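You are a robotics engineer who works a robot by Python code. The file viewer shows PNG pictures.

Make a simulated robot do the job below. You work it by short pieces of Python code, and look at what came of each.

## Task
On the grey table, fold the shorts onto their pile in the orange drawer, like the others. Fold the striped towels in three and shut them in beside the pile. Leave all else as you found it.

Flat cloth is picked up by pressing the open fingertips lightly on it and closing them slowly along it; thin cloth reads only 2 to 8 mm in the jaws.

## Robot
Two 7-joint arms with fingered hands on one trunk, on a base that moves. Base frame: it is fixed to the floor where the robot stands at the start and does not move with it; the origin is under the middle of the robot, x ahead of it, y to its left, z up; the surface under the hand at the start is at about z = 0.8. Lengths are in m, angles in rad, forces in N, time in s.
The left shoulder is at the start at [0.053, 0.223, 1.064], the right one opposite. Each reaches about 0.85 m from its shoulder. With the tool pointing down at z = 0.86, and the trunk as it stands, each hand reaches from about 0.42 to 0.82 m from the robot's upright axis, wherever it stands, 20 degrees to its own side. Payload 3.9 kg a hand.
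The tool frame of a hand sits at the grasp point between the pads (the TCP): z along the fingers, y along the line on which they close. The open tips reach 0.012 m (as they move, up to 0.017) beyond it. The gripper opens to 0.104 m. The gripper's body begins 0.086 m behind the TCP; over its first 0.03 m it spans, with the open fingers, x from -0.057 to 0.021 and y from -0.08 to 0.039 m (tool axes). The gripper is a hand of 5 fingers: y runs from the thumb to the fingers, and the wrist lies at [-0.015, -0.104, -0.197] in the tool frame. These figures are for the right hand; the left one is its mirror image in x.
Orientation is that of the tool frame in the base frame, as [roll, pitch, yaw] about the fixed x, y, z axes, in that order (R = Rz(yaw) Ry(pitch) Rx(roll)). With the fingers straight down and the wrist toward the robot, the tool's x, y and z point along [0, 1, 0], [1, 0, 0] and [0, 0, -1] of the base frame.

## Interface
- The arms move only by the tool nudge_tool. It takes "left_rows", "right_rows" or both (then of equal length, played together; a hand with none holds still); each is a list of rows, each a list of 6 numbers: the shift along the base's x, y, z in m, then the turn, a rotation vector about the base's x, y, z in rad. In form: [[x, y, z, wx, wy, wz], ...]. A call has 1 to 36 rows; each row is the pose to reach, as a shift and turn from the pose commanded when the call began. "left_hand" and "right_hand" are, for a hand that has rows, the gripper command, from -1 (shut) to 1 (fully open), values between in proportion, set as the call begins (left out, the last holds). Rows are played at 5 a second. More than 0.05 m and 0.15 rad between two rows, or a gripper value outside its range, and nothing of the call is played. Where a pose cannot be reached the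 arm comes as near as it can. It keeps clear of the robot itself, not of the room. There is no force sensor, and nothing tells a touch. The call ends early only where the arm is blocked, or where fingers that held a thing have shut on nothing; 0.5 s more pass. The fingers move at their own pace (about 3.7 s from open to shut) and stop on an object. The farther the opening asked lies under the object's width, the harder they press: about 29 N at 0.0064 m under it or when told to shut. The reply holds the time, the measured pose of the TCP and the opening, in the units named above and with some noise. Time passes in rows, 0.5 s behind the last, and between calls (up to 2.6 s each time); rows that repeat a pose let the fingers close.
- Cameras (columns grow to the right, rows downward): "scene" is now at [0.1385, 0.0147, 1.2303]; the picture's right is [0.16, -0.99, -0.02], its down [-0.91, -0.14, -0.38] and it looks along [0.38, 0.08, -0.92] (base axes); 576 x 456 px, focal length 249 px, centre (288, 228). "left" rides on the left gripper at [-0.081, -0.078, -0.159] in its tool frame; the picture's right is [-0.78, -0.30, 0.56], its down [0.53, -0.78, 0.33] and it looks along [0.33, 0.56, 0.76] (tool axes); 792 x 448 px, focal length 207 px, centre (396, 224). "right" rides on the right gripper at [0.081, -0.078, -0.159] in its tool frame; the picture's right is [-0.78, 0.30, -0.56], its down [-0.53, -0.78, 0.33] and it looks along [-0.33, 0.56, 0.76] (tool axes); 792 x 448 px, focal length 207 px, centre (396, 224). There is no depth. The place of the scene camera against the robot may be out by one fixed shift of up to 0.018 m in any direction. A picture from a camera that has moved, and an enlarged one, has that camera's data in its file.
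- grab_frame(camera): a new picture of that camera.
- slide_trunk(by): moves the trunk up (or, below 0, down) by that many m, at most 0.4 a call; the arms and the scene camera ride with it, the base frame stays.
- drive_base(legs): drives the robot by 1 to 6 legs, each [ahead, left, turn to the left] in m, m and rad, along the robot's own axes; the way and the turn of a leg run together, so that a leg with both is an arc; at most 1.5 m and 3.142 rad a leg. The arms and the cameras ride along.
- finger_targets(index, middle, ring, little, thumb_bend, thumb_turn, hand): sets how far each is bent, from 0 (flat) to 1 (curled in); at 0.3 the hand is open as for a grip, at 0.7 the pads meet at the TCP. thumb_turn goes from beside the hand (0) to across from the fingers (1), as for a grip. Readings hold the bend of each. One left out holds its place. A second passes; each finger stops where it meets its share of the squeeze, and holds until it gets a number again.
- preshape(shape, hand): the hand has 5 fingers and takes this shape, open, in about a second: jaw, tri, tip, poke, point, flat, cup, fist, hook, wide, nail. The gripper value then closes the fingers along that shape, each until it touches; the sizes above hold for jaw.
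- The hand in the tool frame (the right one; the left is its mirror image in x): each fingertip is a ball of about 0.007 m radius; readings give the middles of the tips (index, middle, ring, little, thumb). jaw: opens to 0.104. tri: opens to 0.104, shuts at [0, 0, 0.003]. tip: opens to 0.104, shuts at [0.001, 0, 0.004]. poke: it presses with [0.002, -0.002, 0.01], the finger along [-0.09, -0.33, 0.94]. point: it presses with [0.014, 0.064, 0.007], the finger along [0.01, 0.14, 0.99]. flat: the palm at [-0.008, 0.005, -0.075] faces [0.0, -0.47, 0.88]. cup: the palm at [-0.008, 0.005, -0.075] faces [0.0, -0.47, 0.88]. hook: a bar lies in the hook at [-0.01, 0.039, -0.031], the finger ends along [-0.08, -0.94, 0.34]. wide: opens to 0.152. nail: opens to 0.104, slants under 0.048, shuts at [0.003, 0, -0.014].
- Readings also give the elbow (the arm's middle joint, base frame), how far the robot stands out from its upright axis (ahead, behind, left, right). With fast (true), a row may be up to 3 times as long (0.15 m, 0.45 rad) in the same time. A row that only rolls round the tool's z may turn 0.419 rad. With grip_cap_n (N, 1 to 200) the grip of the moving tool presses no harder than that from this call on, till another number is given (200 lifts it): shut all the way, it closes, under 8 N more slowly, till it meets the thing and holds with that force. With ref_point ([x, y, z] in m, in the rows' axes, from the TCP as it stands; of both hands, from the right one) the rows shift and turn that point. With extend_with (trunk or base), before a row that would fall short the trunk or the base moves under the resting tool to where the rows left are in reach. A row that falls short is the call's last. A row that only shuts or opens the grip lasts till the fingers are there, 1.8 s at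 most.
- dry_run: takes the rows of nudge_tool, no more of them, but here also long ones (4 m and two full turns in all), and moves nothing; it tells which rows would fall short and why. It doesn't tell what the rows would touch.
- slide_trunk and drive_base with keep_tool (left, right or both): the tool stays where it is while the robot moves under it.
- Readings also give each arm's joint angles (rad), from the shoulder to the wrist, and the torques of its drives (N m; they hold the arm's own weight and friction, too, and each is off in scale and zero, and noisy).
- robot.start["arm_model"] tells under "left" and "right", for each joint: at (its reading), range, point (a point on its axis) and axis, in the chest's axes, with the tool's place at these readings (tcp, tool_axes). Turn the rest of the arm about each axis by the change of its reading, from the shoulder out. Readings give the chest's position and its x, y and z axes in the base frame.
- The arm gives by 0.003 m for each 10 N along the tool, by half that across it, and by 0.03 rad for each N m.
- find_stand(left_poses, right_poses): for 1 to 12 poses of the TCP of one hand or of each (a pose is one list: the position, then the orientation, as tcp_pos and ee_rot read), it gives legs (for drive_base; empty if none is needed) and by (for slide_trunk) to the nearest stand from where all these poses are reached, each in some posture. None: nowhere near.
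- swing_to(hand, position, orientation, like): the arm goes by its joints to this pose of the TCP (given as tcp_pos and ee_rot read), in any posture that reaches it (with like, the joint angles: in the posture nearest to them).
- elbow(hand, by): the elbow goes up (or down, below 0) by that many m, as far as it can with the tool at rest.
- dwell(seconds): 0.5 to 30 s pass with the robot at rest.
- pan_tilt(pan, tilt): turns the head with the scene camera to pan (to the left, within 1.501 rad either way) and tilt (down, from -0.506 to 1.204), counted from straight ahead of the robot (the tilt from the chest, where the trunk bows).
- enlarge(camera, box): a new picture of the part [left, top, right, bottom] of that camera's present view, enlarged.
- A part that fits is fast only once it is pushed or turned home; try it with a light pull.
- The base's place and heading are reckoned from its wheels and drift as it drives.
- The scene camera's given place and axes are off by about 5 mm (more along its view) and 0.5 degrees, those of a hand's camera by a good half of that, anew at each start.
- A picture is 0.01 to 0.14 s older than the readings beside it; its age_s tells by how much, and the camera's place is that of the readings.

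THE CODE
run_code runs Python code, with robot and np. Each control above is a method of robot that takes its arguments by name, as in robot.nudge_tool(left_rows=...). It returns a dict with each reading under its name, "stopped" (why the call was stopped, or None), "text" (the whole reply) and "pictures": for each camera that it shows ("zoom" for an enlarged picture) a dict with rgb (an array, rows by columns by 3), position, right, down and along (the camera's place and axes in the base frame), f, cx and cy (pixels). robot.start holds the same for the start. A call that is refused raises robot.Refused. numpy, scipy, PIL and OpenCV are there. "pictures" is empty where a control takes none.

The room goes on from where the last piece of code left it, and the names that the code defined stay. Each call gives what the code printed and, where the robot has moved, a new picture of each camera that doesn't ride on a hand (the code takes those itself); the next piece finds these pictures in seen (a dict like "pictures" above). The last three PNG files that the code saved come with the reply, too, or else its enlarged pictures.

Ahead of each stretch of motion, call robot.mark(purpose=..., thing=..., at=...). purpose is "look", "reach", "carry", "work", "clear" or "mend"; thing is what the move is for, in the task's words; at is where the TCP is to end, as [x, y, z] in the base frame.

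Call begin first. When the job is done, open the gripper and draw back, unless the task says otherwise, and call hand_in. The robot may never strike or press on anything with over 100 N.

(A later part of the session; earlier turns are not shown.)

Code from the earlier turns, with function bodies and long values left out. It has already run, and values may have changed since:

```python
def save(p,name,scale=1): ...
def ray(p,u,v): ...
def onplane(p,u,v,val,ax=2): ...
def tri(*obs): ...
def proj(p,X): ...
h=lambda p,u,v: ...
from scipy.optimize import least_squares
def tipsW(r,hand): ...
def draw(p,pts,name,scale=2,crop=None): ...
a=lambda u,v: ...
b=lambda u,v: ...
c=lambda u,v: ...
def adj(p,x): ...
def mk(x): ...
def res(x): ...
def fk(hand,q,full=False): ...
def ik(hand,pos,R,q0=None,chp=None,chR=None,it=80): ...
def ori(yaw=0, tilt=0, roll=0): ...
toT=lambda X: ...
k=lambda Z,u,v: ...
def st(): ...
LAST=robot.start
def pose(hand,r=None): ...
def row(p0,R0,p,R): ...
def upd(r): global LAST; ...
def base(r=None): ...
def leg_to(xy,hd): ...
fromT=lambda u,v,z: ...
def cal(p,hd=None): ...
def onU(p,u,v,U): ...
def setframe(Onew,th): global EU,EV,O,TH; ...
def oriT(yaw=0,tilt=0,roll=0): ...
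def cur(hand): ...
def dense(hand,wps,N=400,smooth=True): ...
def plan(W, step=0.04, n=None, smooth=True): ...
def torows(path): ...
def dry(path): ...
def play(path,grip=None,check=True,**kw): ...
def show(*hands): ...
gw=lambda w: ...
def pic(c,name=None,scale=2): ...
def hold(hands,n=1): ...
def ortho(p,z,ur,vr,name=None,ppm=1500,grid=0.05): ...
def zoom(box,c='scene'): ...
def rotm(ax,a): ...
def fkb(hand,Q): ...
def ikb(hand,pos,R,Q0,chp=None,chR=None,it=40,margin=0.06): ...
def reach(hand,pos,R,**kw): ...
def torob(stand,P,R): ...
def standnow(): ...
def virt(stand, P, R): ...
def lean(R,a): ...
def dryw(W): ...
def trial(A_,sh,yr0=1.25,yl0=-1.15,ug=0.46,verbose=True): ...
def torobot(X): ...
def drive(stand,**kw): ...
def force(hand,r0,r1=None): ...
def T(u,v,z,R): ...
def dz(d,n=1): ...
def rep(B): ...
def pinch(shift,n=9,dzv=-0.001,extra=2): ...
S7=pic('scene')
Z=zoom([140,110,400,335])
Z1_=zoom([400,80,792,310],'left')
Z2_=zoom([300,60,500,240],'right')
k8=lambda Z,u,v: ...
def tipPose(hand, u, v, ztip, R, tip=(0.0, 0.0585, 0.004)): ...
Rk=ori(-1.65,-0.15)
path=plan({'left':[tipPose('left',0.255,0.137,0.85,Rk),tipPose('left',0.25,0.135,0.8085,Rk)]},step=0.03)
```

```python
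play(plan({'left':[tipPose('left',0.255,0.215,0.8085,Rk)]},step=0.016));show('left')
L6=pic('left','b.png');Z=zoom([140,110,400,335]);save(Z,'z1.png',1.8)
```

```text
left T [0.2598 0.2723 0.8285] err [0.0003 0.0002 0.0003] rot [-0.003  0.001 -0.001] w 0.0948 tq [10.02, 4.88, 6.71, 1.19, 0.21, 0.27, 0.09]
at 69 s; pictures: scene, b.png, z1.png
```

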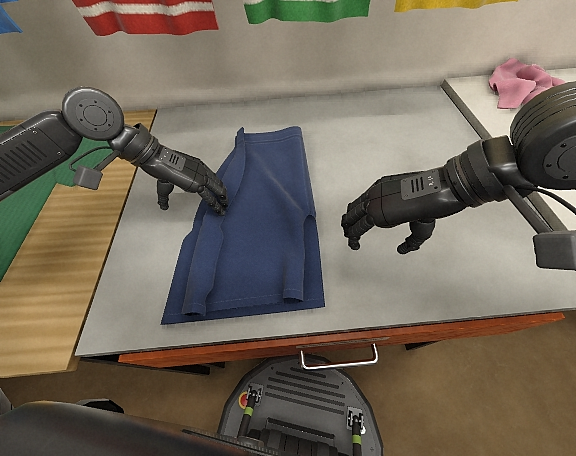

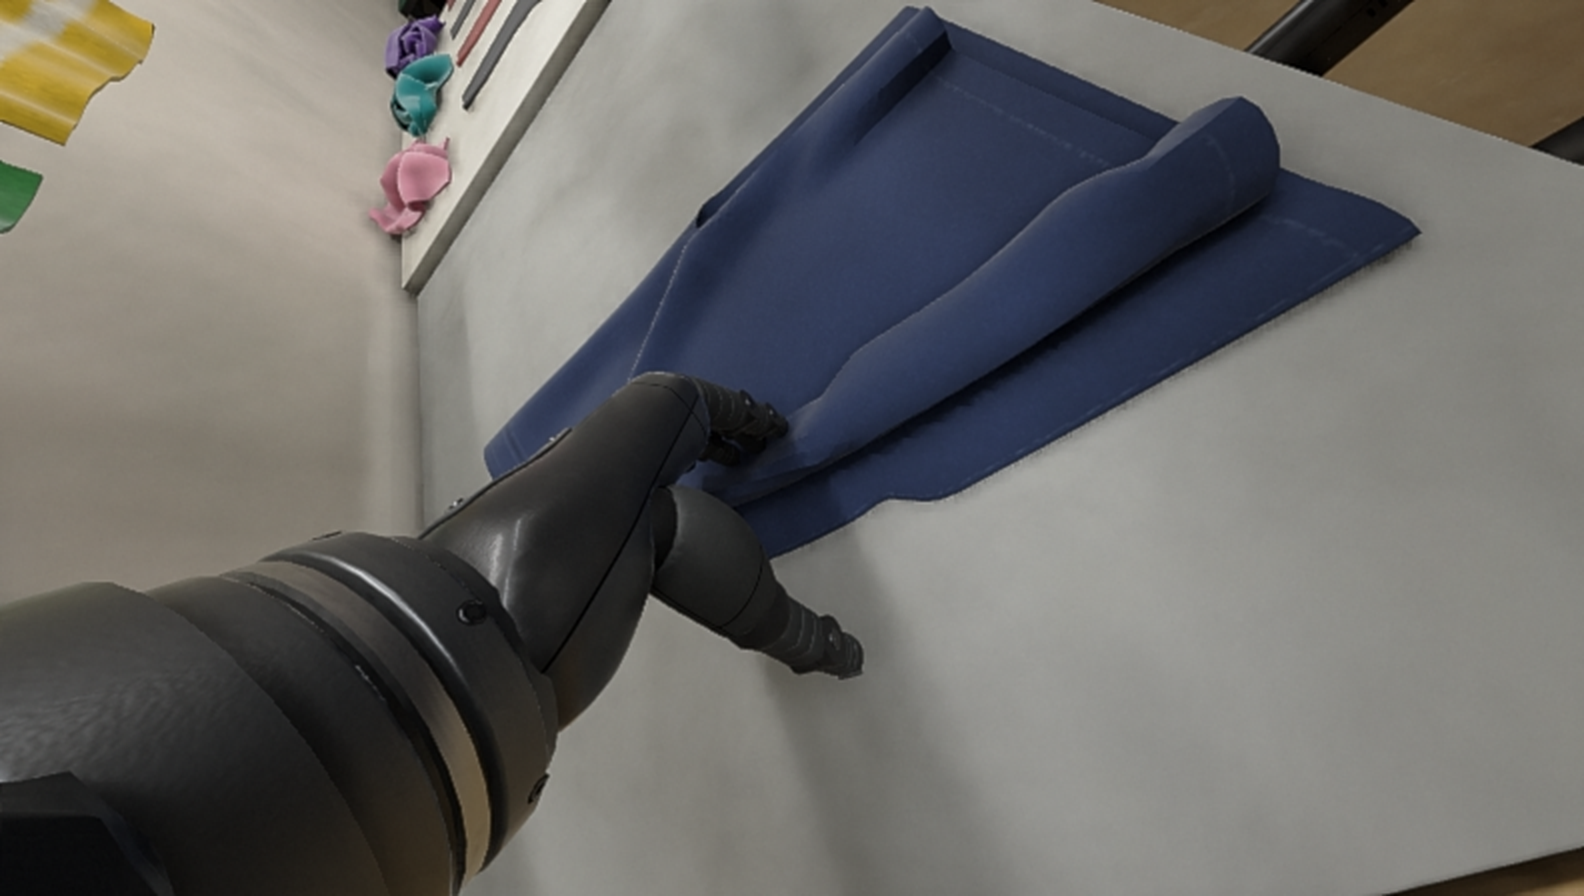

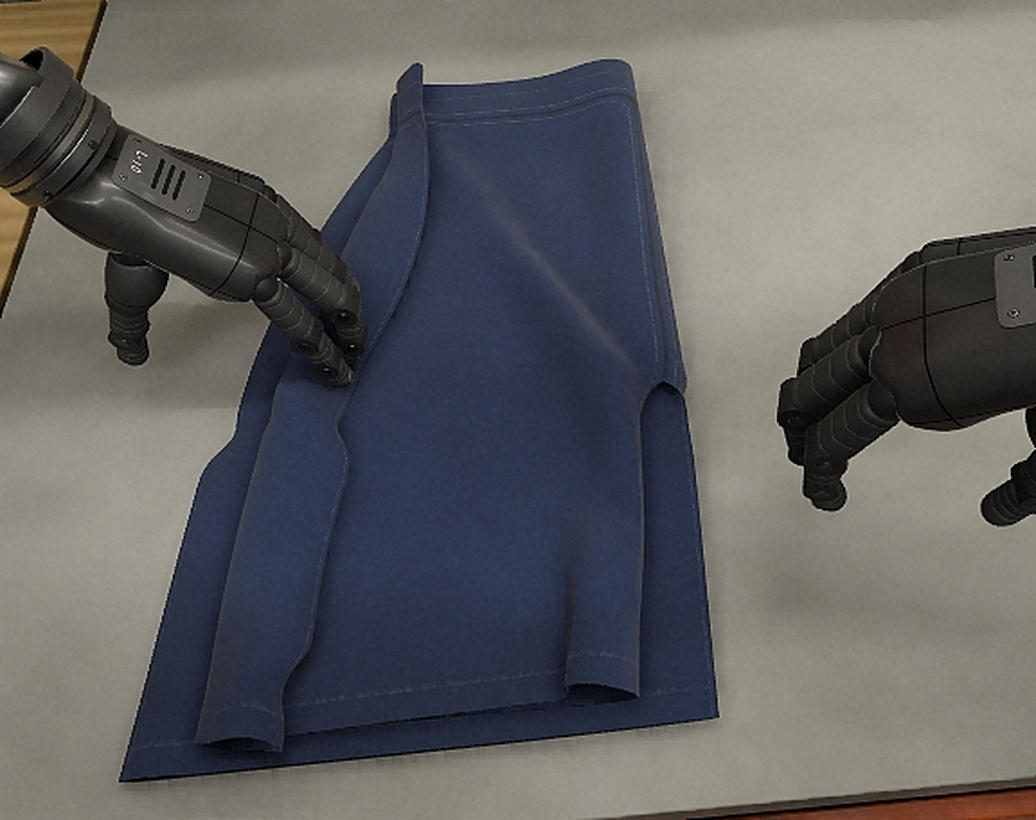

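```python
play(plan({'left':[tipPose('left',0.256,0.255,0.8075,Rk),tipPose('left',0.257,0.30,0.8065,Rk)]},step=0.014));show('left')
L6=pic('left','b.png');Z=zoom([140,110,400,335]);save(Z,'z1.png',1.8)
```

```text
left T [0.2617 0.3574 0.826 ] err [ 0.0003  0.0003 -0.0002] rot [-0.001  0.    -0.001] w 0.0948 tq [8.49, 6.52, 7.16, 1.11, 0.43, 0.28, 0.06]
at 74 s; pictures: scene, b.png, z1.png
```

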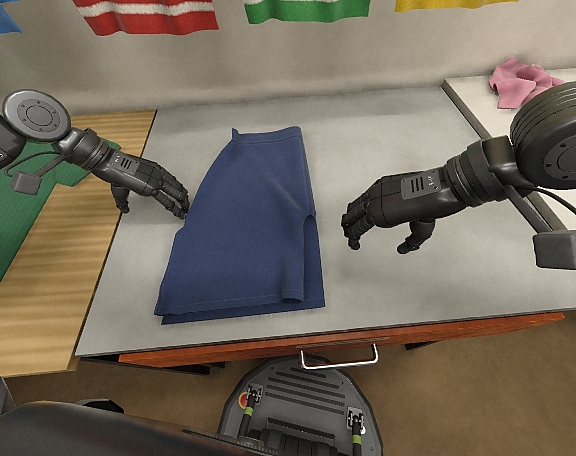

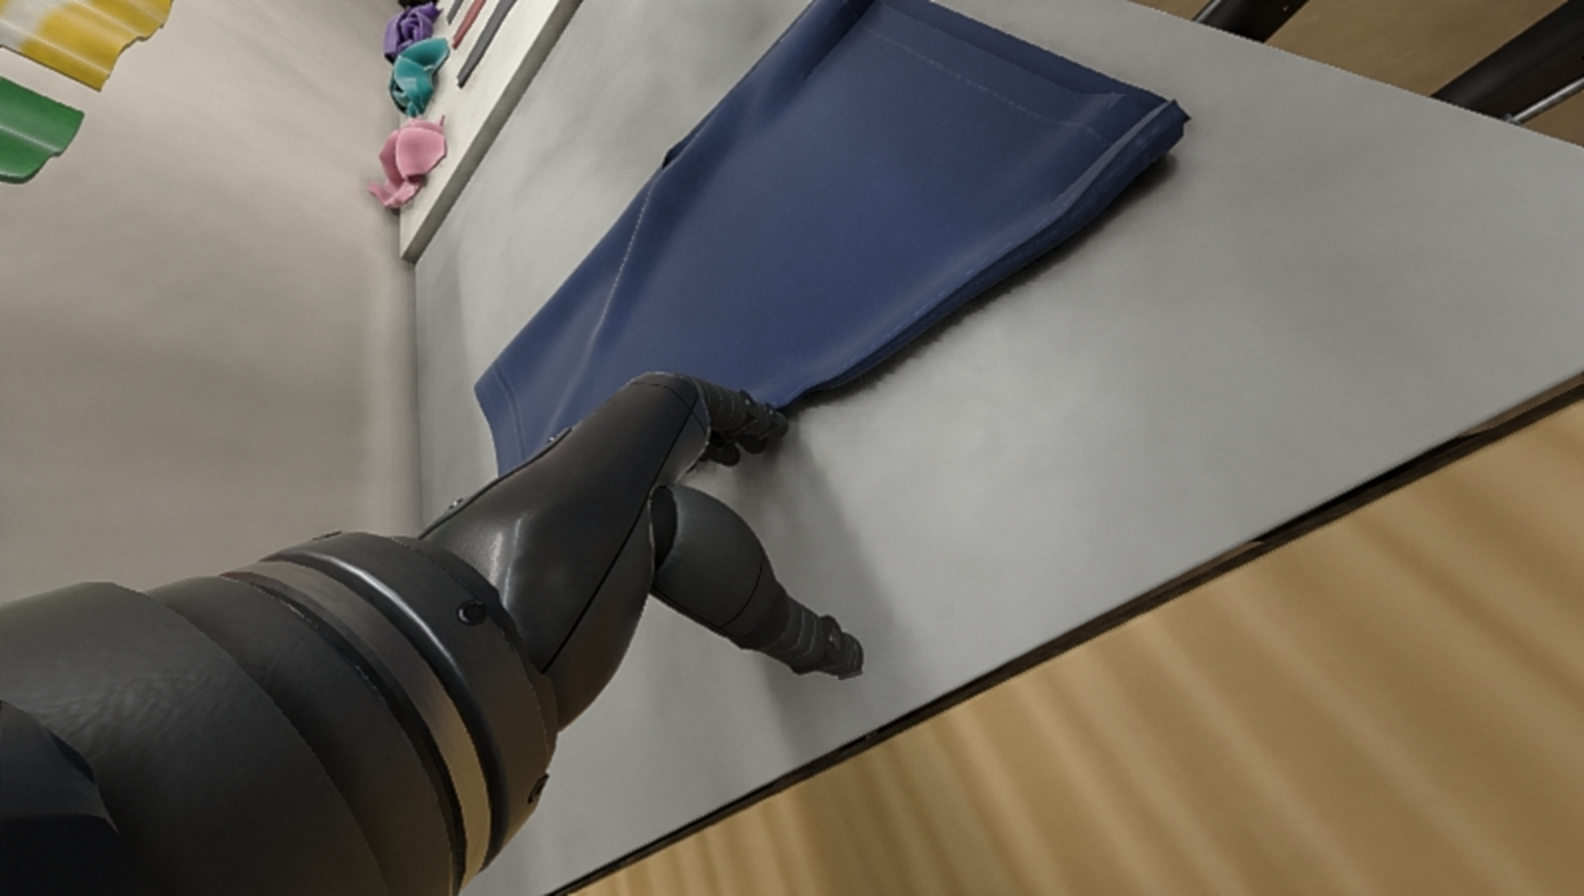

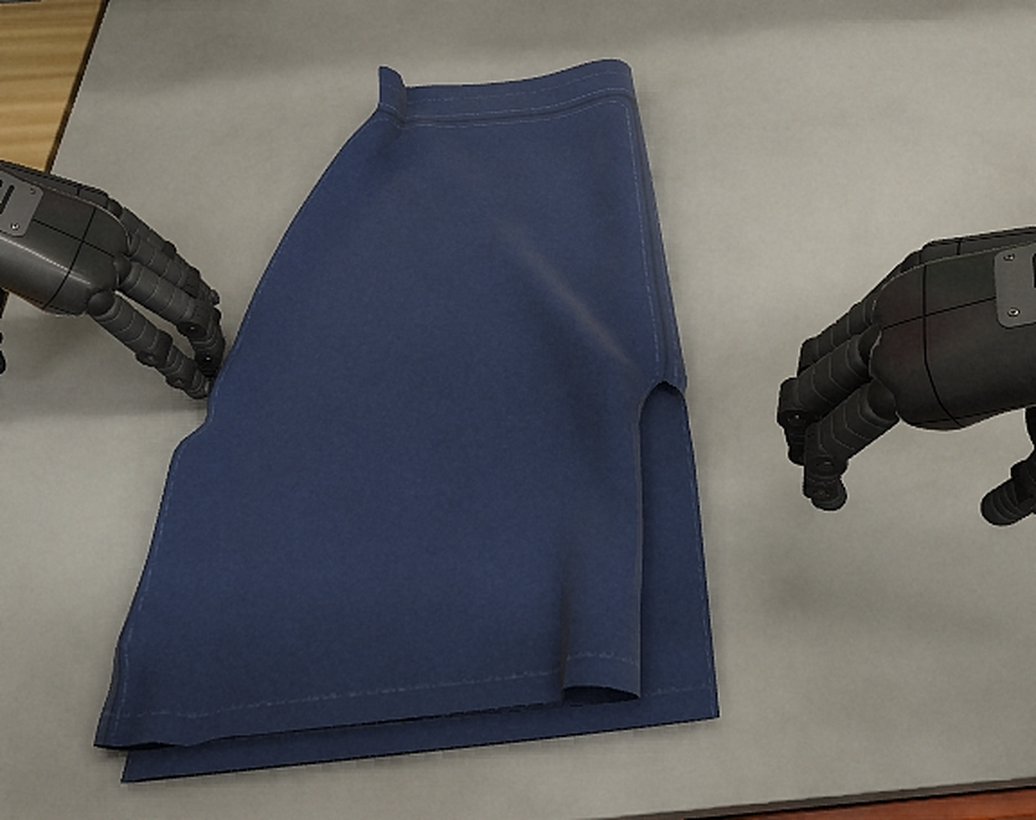

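```python
ortho(Z,0.812,(-0.02,0.58),(-0.1,0.42),'c.png',1800)
Zw=zoom([215,110,315,170]);save(Zw,'z1.png',1.8)
Z2_=zoom([300,60,500,240],'right');save(Z2_,'z3.png',1.8)
```

```text
at 76 s; pictures: c.png, z1.png, z3.png
```

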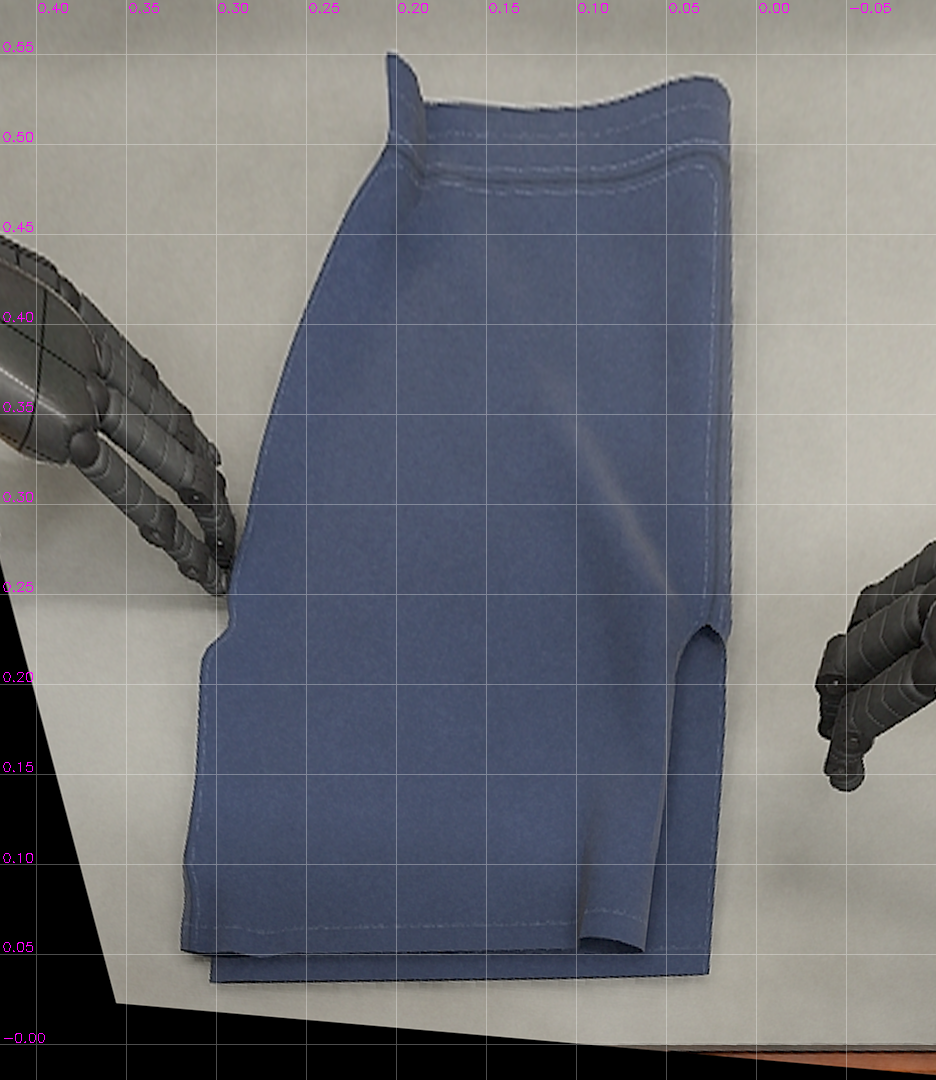

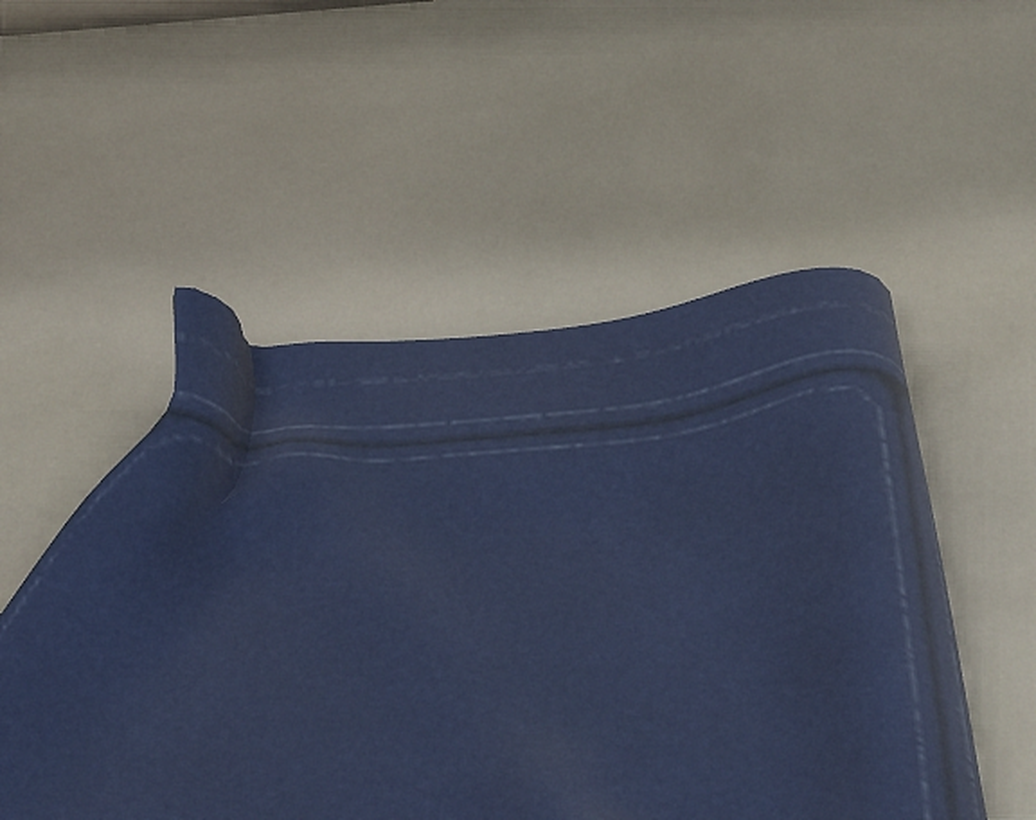

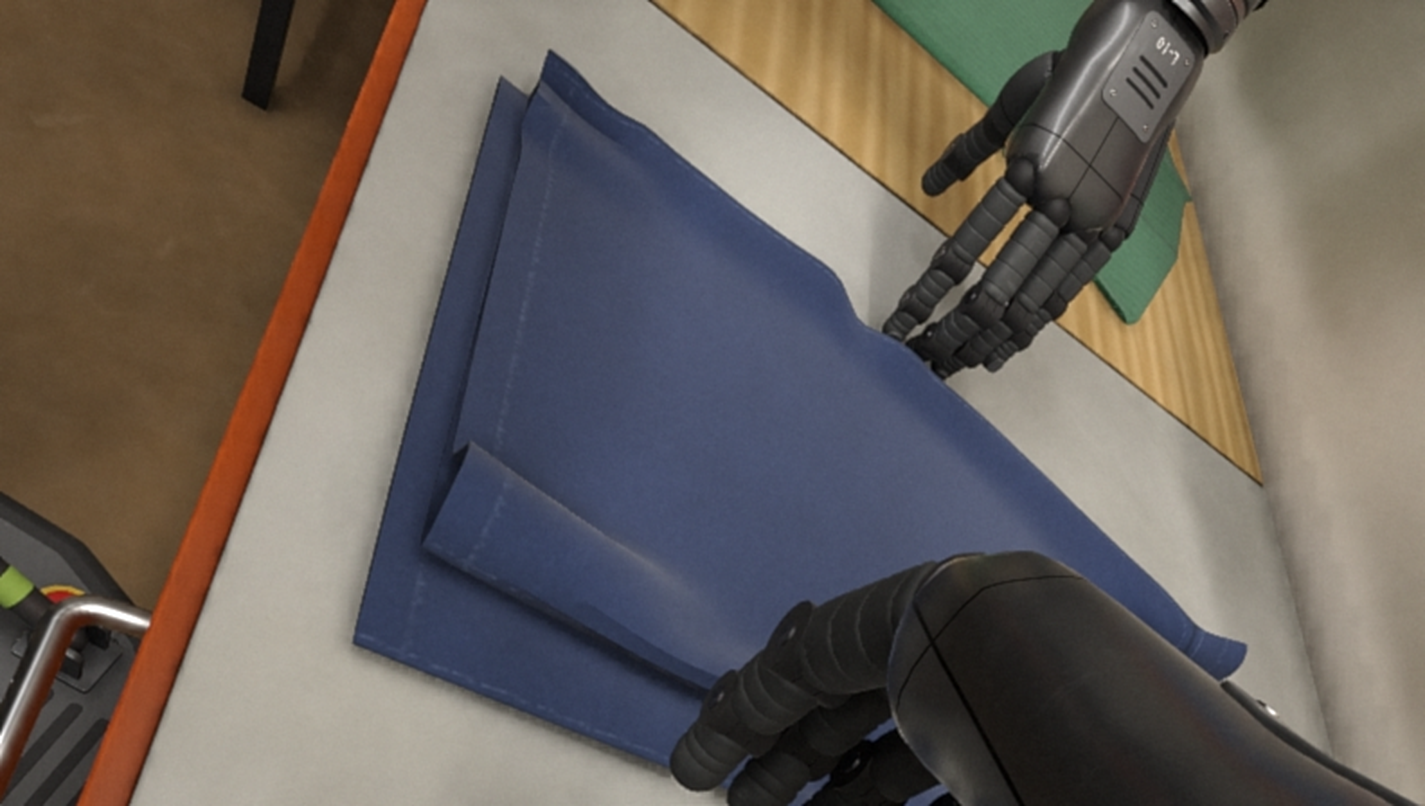

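```python
Rk2=ori(1.6,-0.15)
robot.mark(purpose="mend",thing="shorts",at=list(map(float,tipPose('right',0.075,0.04,0.808,Rk2)[0])))
path=plan({'left':[tipPose('left',0.262,0.315,0.84,Rk),T(0.33,0.33,0.89,ori(-1.2,0.0)),T(0.36,0.30,0.90,ori(-0.95,0.1))],
  'right':[tipPose('right',0.085,0.05,0.87,ori(1.45,-0.05)),tipPose('right',0.072,0.122,0.84,Rk2),tipPose('right',0.07,0.122,0.8088,Rk2)]},step=0.035)
play(path,{'left':gw(0.06),'right':gw(0.085)});show();print(tipsW(LAST,'right')[:,2]-0.007)
play(plan({'right':[tipPose('right',0.066,0.08,0.8082,Rk2),tipPose('right',0.062,0.042,0.8075,Rk2)]},step=0.014))
R6=pic('right','b.png');Z=zoom([140,110,400,335]);save(Z,'z1.png',1.8)
```

```text
left T [0.3597 0.2996 0.9004] err [-0.0004 -0.0003  0.0004] rot [-0.001  0.004  0.002] w 0.0589 tq [9.32, 5.55, 7.79, 1.27, 0.22, 0.87, 0.0]
right T [0.0711 0.065  0.829 ] err [-0.0005  0.0003  0.0005] rot [-0.001  0.003 -0.002] w 0.0846 tq [12.47, 1.39, 6.77, -0.19, 0.08, 0.64, -0.03]
[0.8111 0.8103 0.8131 0.8297 0.8267]
at 80 s; pictures: scene, b.png, z1.png
```

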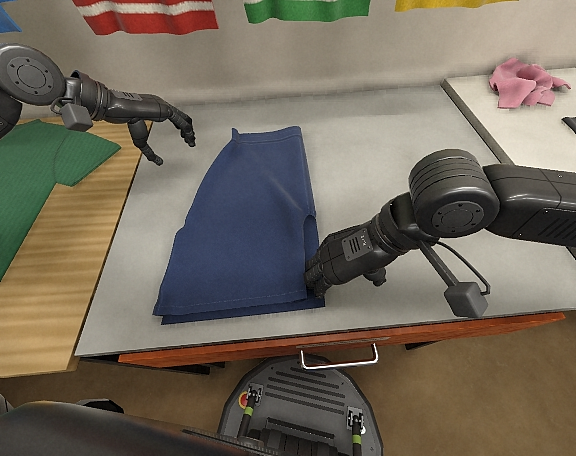

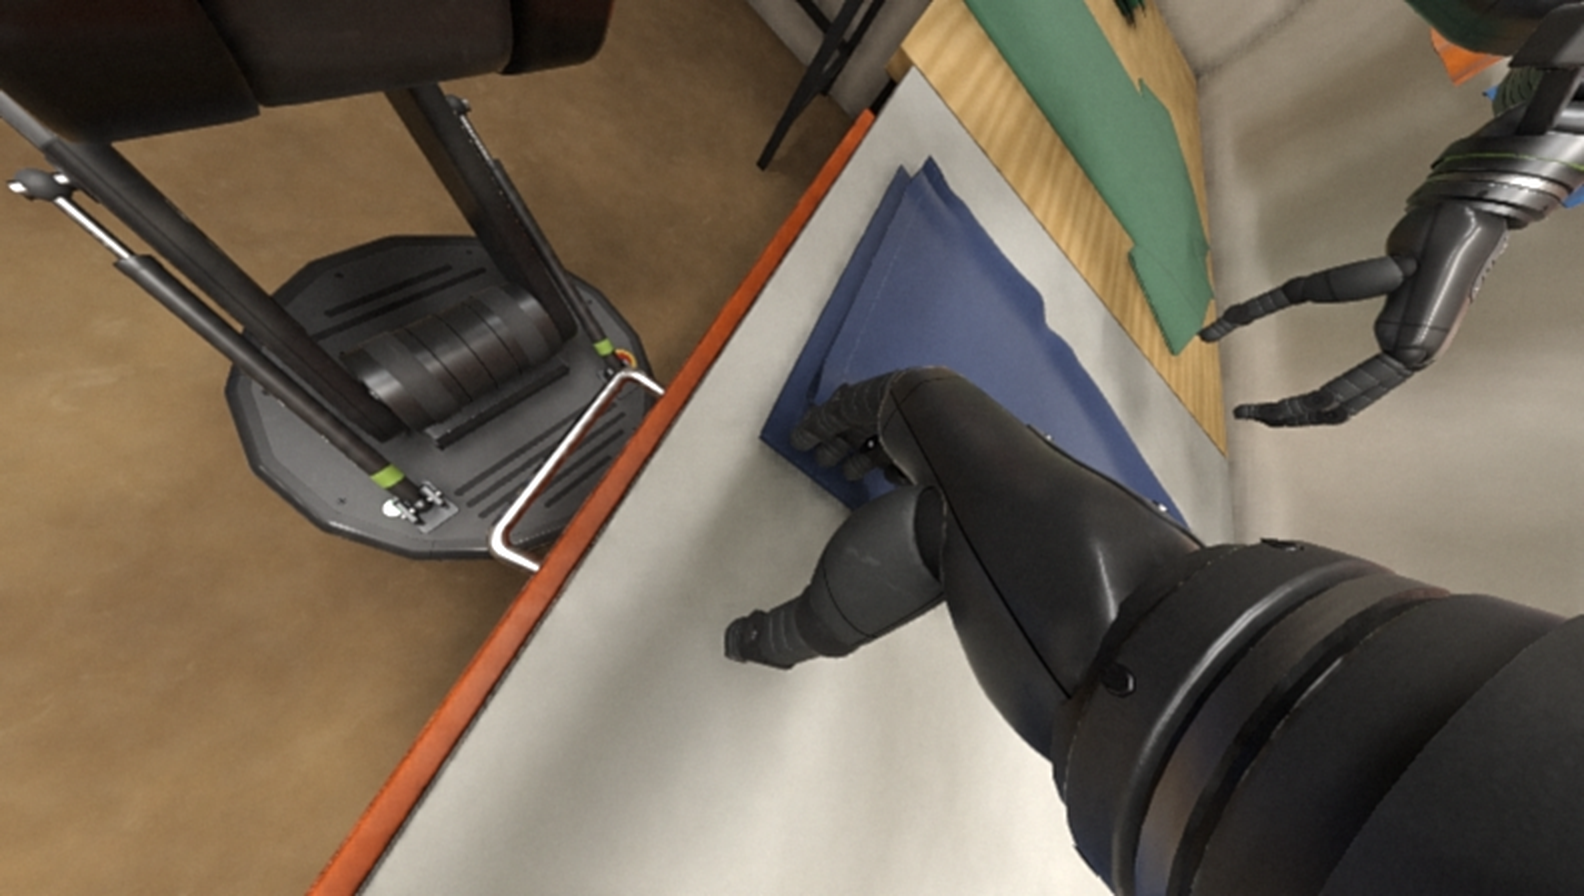

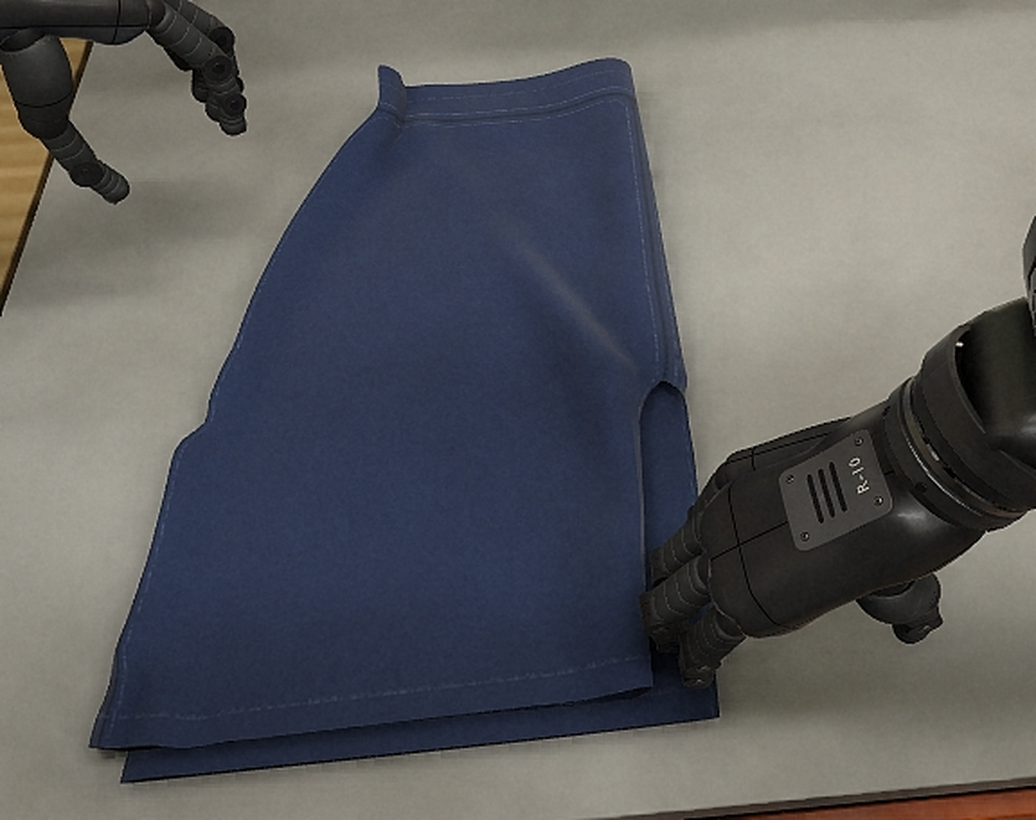

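```python
def oriH(hand,yaw,tilt=0,roll=0):
    # yaw inward, roll with the wrist outward; mirrored for the left hand
    s=1 if hand=='right' else -1
    return ori(s*yaw,tilt,s*roll)
print(oriH('right',0,0,0.12)@np.array([-0.015,-0.104,-0.197]))
N0=standnow();print(N0)
for C_,back in [((-0.22,0.112,0),0.26),((-0.20,0.112,0),0.28)]:
  D_=(C_[0]-back,C_[1],0);W={}
  for hand,v in [('left',0.178),('right',0.047)]:
    Rg=oriH(hand,0.3,0.0,0.12)
    W[hand]=[cur(hand) if hand=='left' else virt(N0,[0.07,-0.02,0.88],ori(1.5,0)),virt(C_,[0.3,v+(0.06 if hand=='left' else -0.04),0.89],oriH(hand,0.7,0.1,0.1)),virt(C_,[0.46,v,0.87],Rg),virt(C_,[0.5,v,0.812],Rg),
       virt(C_,[0.36,v,0.99],oriH(hand,0.3,0.35,0.12)),virt(D_,[0.07,v,0.96],oriH(hand,0.3,0.55,0.12)),virt(D_,[0.0,v,0.84],oriH(hand,0.3,0.8,0.12))]
  print(C_,dryw(W))
```

```text
[-0.104  -0.0385  0.1938]
[-0.2271  0.1019 -0.2825]
(-0.22, 0.112, 0) every row is in reach
(-0.2, 0.112, 0) every row is in reach
at 80 s; pictures: scene
```

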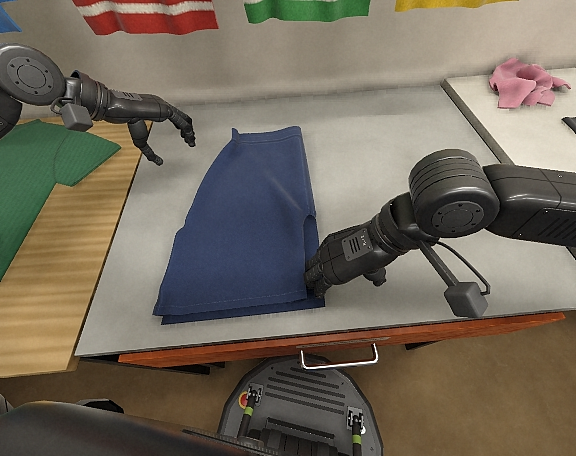

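```python
C_=(-0.215,0.112,0.0)
robot.mark(purpose="reach",thing="shorts",at=list(map(float,fromT(0.5,0.047,0.812))))
path=plan({'right':[T(0.07,-0.025,0.87,ori(1.55,-0.1)),virt(C_,[0.33,-0.01,0.89],oriH('right',0.6,0.1,0.1))],
           'left':[virt(C_,[0.31,0.40,0.90],oriH('left',0.62,0.1,0.05)),virt(C_,[0.35,0.26,0.89],oriH('left',0.5,0.1,0.1))]},step=0.042)
play(path,{'left':gw(0.06),'right':gw(0.06)})
drive(C_);upd(robot.pan_tilt(pan=0.0,tilt=0.85));show();print(toT(np.array(LAST['left_elbow'])),toT(np.array(LAST['right_elbow'])))
S8=pic('scene','s.png');R8=pic('right','a.png');L8=pic('left','b.png')
```

```text
leg [0.011 0.012 0.283] stand [-0.214   0.1112  0.0075]
left T [0.3489 0.2637 0.89  ] err [ 0.0003  0.0003 -0.0001] rot [0. 0. 0.] w 0.0589 tq [13.88, 1.97, 7.47, 1.77, -0.38, 0.78, 0.05]
right T [ 0.3312 -0.0063  0.8897] err [ 0.0001  0.0002 -0.0002] rot [0. 0. 0.] w 0.0593 tq [14.01, 1.47, 7.19, 0.1, -0.33, 0.8, 0.05]
[0.0571 0.5672 0.994 ] [ 0.0696 -0.3493  1.054 ]
at 86 s; pictures: scene, s.png, a.png, b.png
```

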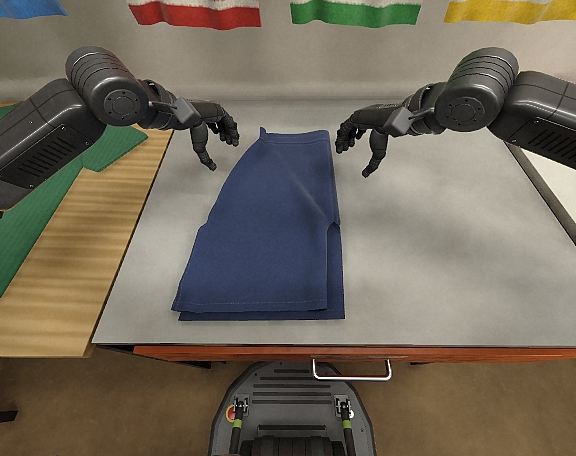

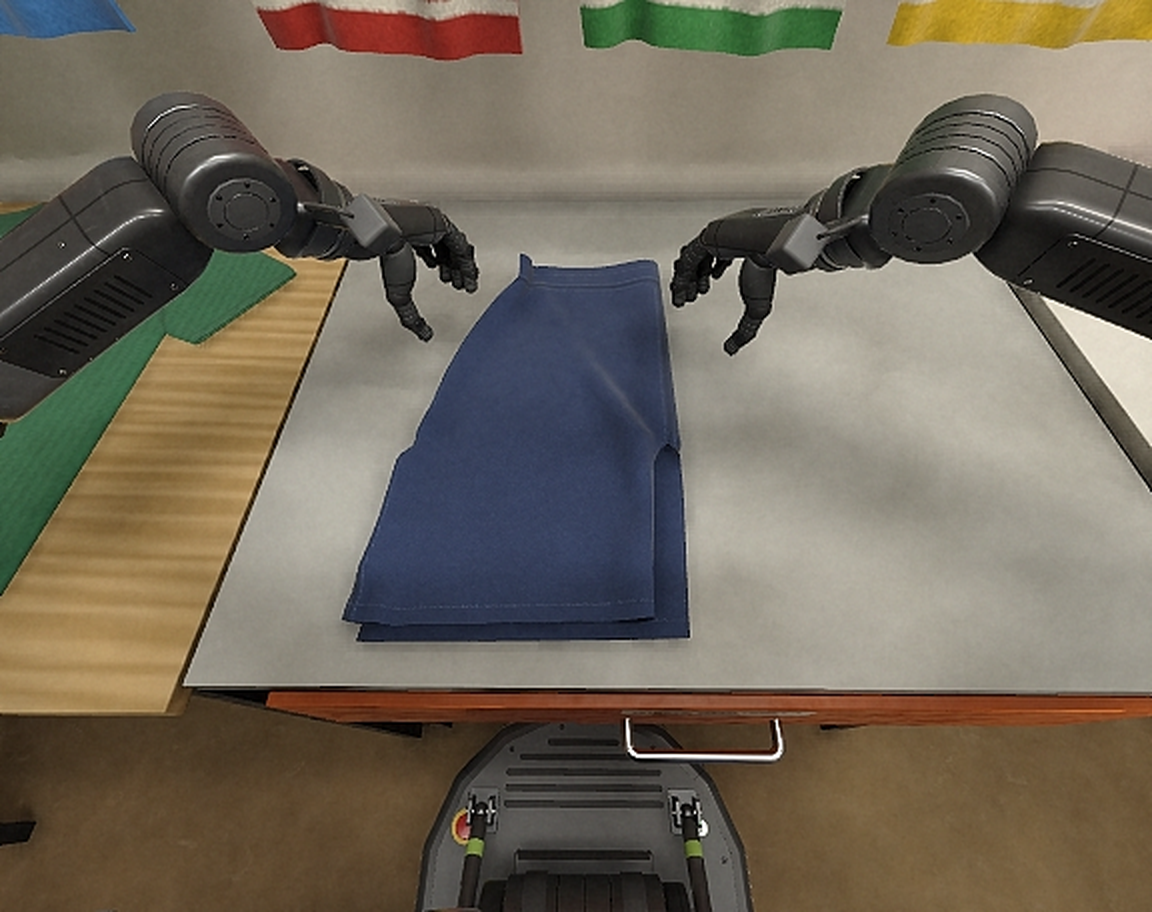

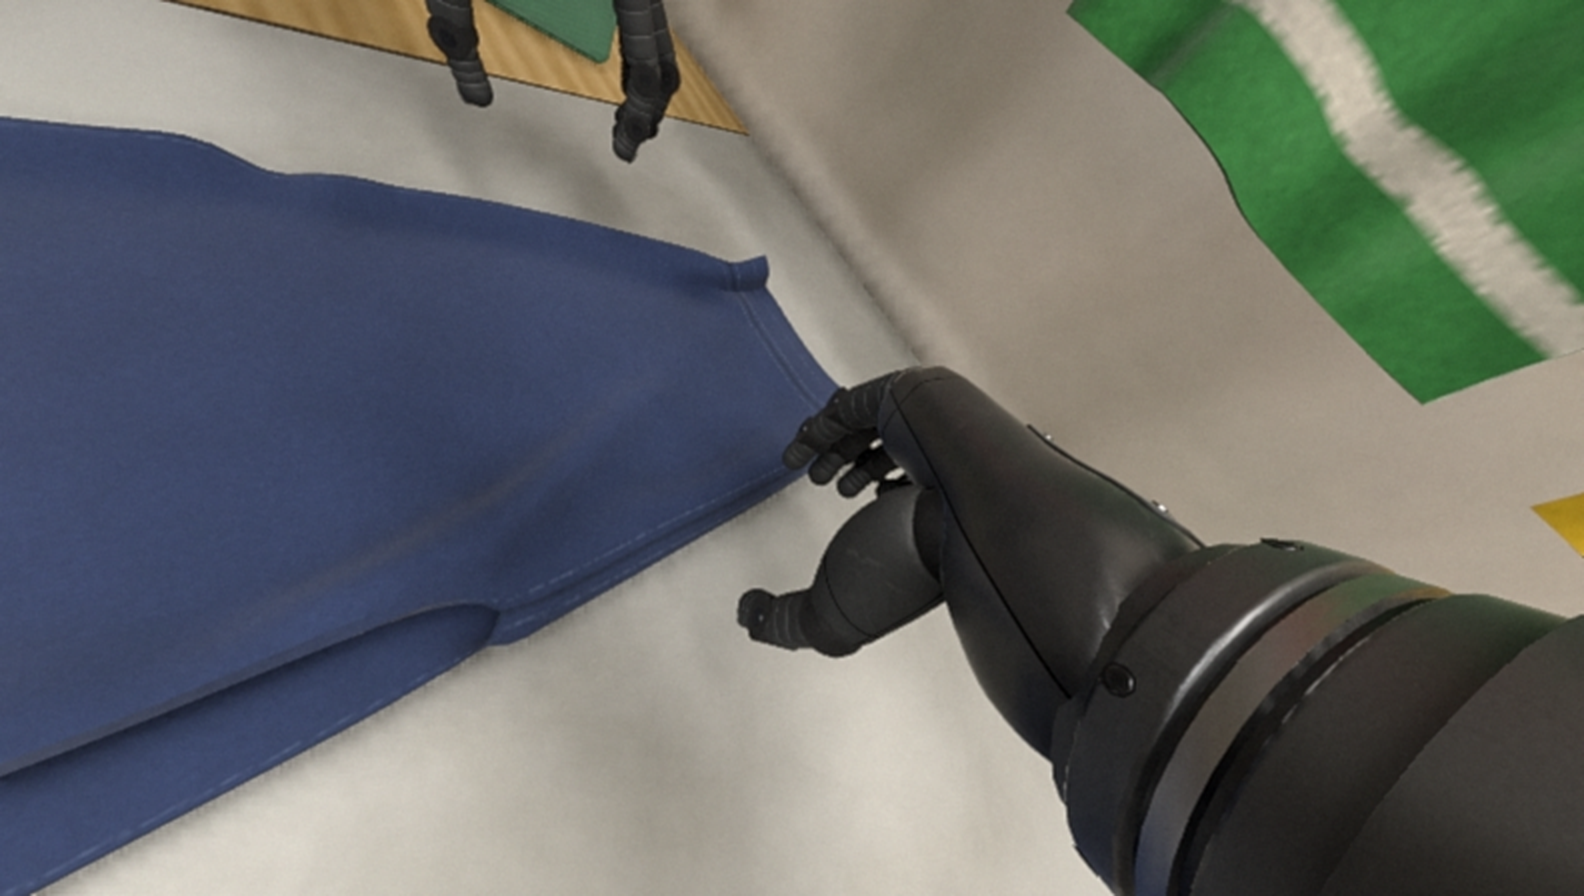

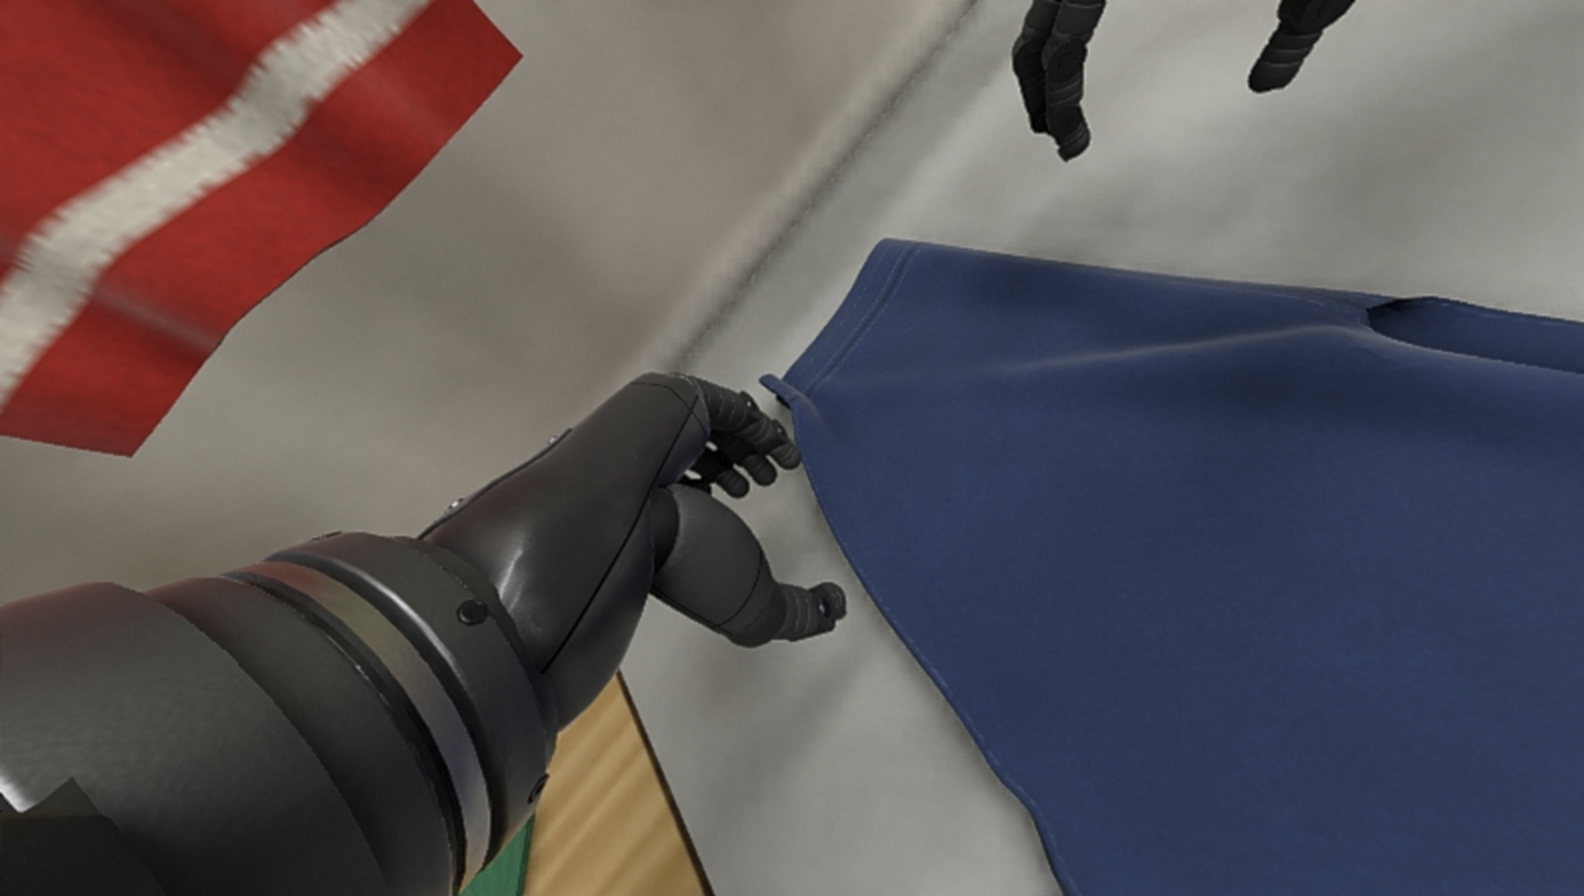

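```python
from scipy.ndimage import map_coordinates, gaussian_filter1d
def sample(p,X):
    d=X-np.array(p['position']);zz=d@np.array(p['along'])
    x=p['cx']+p['f']*(d@np.array(p['right']))/zz-0.5;y=p['cy']+p['f']*(d@np.array(p['down']))/zz-0.5
    return np.stack([map_coordinates(p['rgb'][...,c_].astype(float),[y,x],order=1,cval=np.nan) for c_ in range(3)],-1)
def edgefit(p,z=0.80,rng=0.022):
    t=np.arange(-rng,rng,0.0005);F=[];Ls=[];Rs=[]
    def step(col):
        if np.isnan(col).any():return None
        g=col.mean(1);ins=col[-12:].mean(0)
        if ins.mean()<110 or ins.max()-ins.min()>28 or np.ptp(g[-20:])>20:return None
        bad=np.where(np.abs(col-ins).max(1)>0.2*ins.mean())[0]
        return None if len(bad)==0 else t[bad[-1]]
    for v in np.arange(-0.42,0.43,0.02):
        e=step(sample(p,np.array([fromT(a_,v,z) for a_ in t])))
        if e is not None:F.append((v,e))
    for u in np.arange(0.03,0.4,0.02):
        e=step(sample(p,np.array([fromT(u,0.446-a_,z) for a_ in t])))
        if e is not None:Ls.append((u,-e))
        e=step(sample(p,np.array([fromT(u,-0.446+a_,z) for a_ in t])))
        if e is not None:Rs.append((u,e))
    F=np.array(F);s_=least_squares(lambda x:F[:,1]-x[0]-x[1]*F[:,0],[np.median(F[:,1]),0],loss='cauchy',f_scale=0.001).x
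    dl=np.median([e+s_[1]*u for u,e in Ls]) if Ls else np.nan;dr=np.median([e+s_[1]*u for u,e in Rs]) if Rs else np.nan
    print('front n',len(F),'du %.4f slope %.4f'%tuple(s_),'left',len(Ls),round(dl,4),'right',len(Rs),round(dr,4))
    return s_[0],s_[1],dl,dr
def reloc(p,**kw):
    du,sl,dl,dr=edgefit(p,**kw);dv=np.nanmean([dl,dr])
    setframe(fromT(du,0 if np.isnan(dv) else dv,0),TH-sl);print('stand',standnow())
edgefit(S8);edgefit(S7)
for n,obs in dict(tab=[h(S8,521,255),h(L8,761,379),h(R8,766,256)],tabbase=[h(S8,532,267),h(R8,768,288)],fold=[h(S8,648,260),h(L8,886,239)],crotch=[h(S8,667,444),h(L8,1367,309),h(R8,499,611)],notch=[h(S8,415,444),h(R8,272,173)]).items():
    X,e=tri(*obs);print(n,toT(X),e)
ortho(zoom([140,110,400,335]),0.812,(-0.02,0.58),(-0.1,0.42),'c.png',1800)
```

```text
front n 38 du 0.0003 slope -0.0057 left 19 -0.0006 right 9 -0.0078
front n 40 du 0.0025 slope -0.0017 left 19 -0.0026 right 0 nan
tab [0.5042 0.2007 0.8413] [0.0004, 0.002, 0.0022]
tabbase [0.5165 0.189  0.815 ] [0.001, 0.001]
fold [0.5075 0.0356 0.8299] [0.0019, 0.0019]
crotch [0.2314 0.0313 0.8138] [0.0007, 0.0013, 0.0006]
notch [0.2283 0.2938 0.8141] [0.0007, 0.0007]
at 86 s; pictures: c.png
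```

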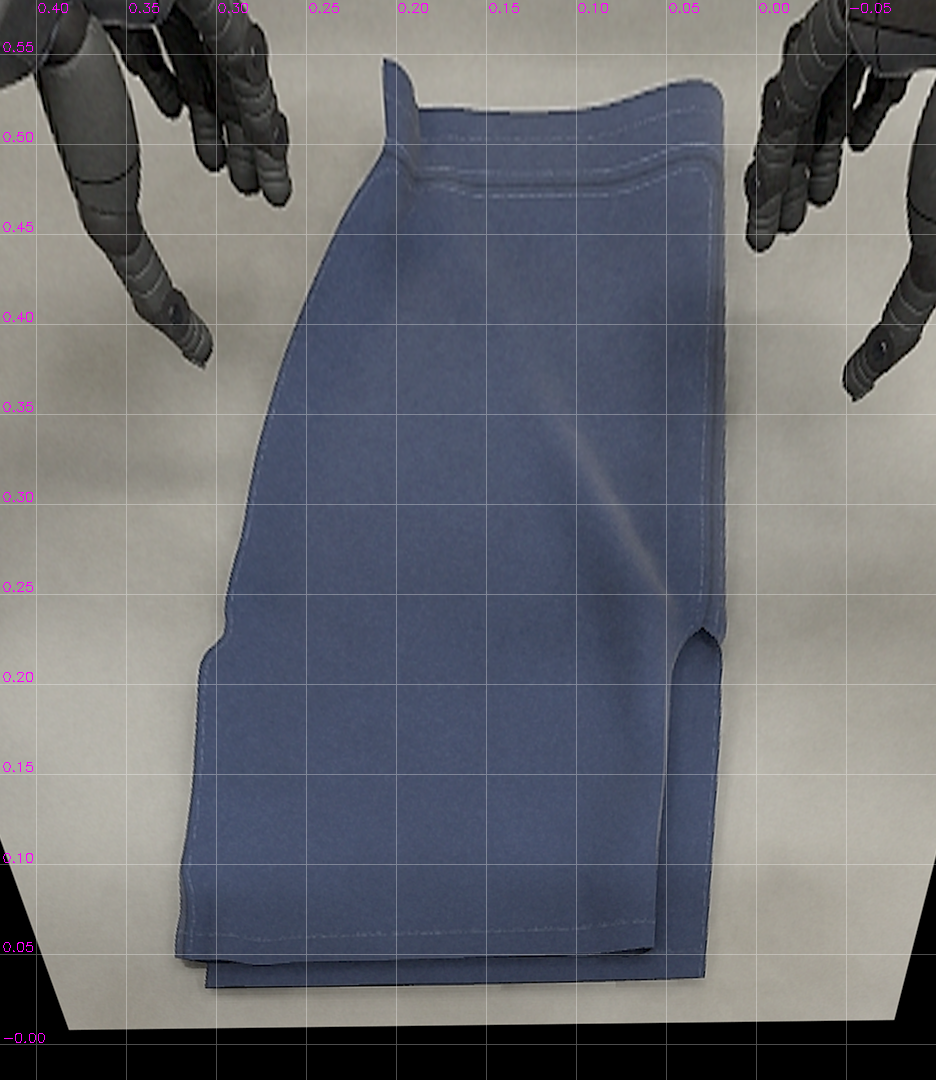

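```python
setframe(fromT(0.0,0.0,0),TH+0.004)
VL,VR=0.177,0.050
W={}
for hand,v in [('left',VL),('right',VR)]:
    Rg=oriH(hand,0.3,0.0,0.12)
    W[hand]=[T(0.478,v+(0.006 if hand=='left' else -0.006),0.868,Rg),T(0.494,v,0.826,Rg)]
path=plan(W,step=0.03);play(path);B0=LAST;show();print(toT(np.array(LAST['left_elbow'])),toT(np.array(LAST['right_elbow'])))
R6=pic('right','a.png');L6=pic('left','b.png')
```

```text
left T [0.4946 0.1772 0.8264] err [0.0006 0.0001 0.0004] rot [-0.003 -0.002  0.001] w 0.0593 tq [18.24, 0.29, 5.58, 3.41, -0.37, 0.82, 0.06]
right T [0.4938 0.0502 0.8264] err [-0.0002  0.0002  0.0004] rot [0.002 0.002 0.005] w 0.0593 tq [19.35, 1.32, 5.92, 0.64, -0.29, 0.83, 0.02]
[0.1492 0.4088 0.988 ] [ 0.1578 -0.1964  1.031 ]
at 89 s; pictures: scene, a.png, b.png
```

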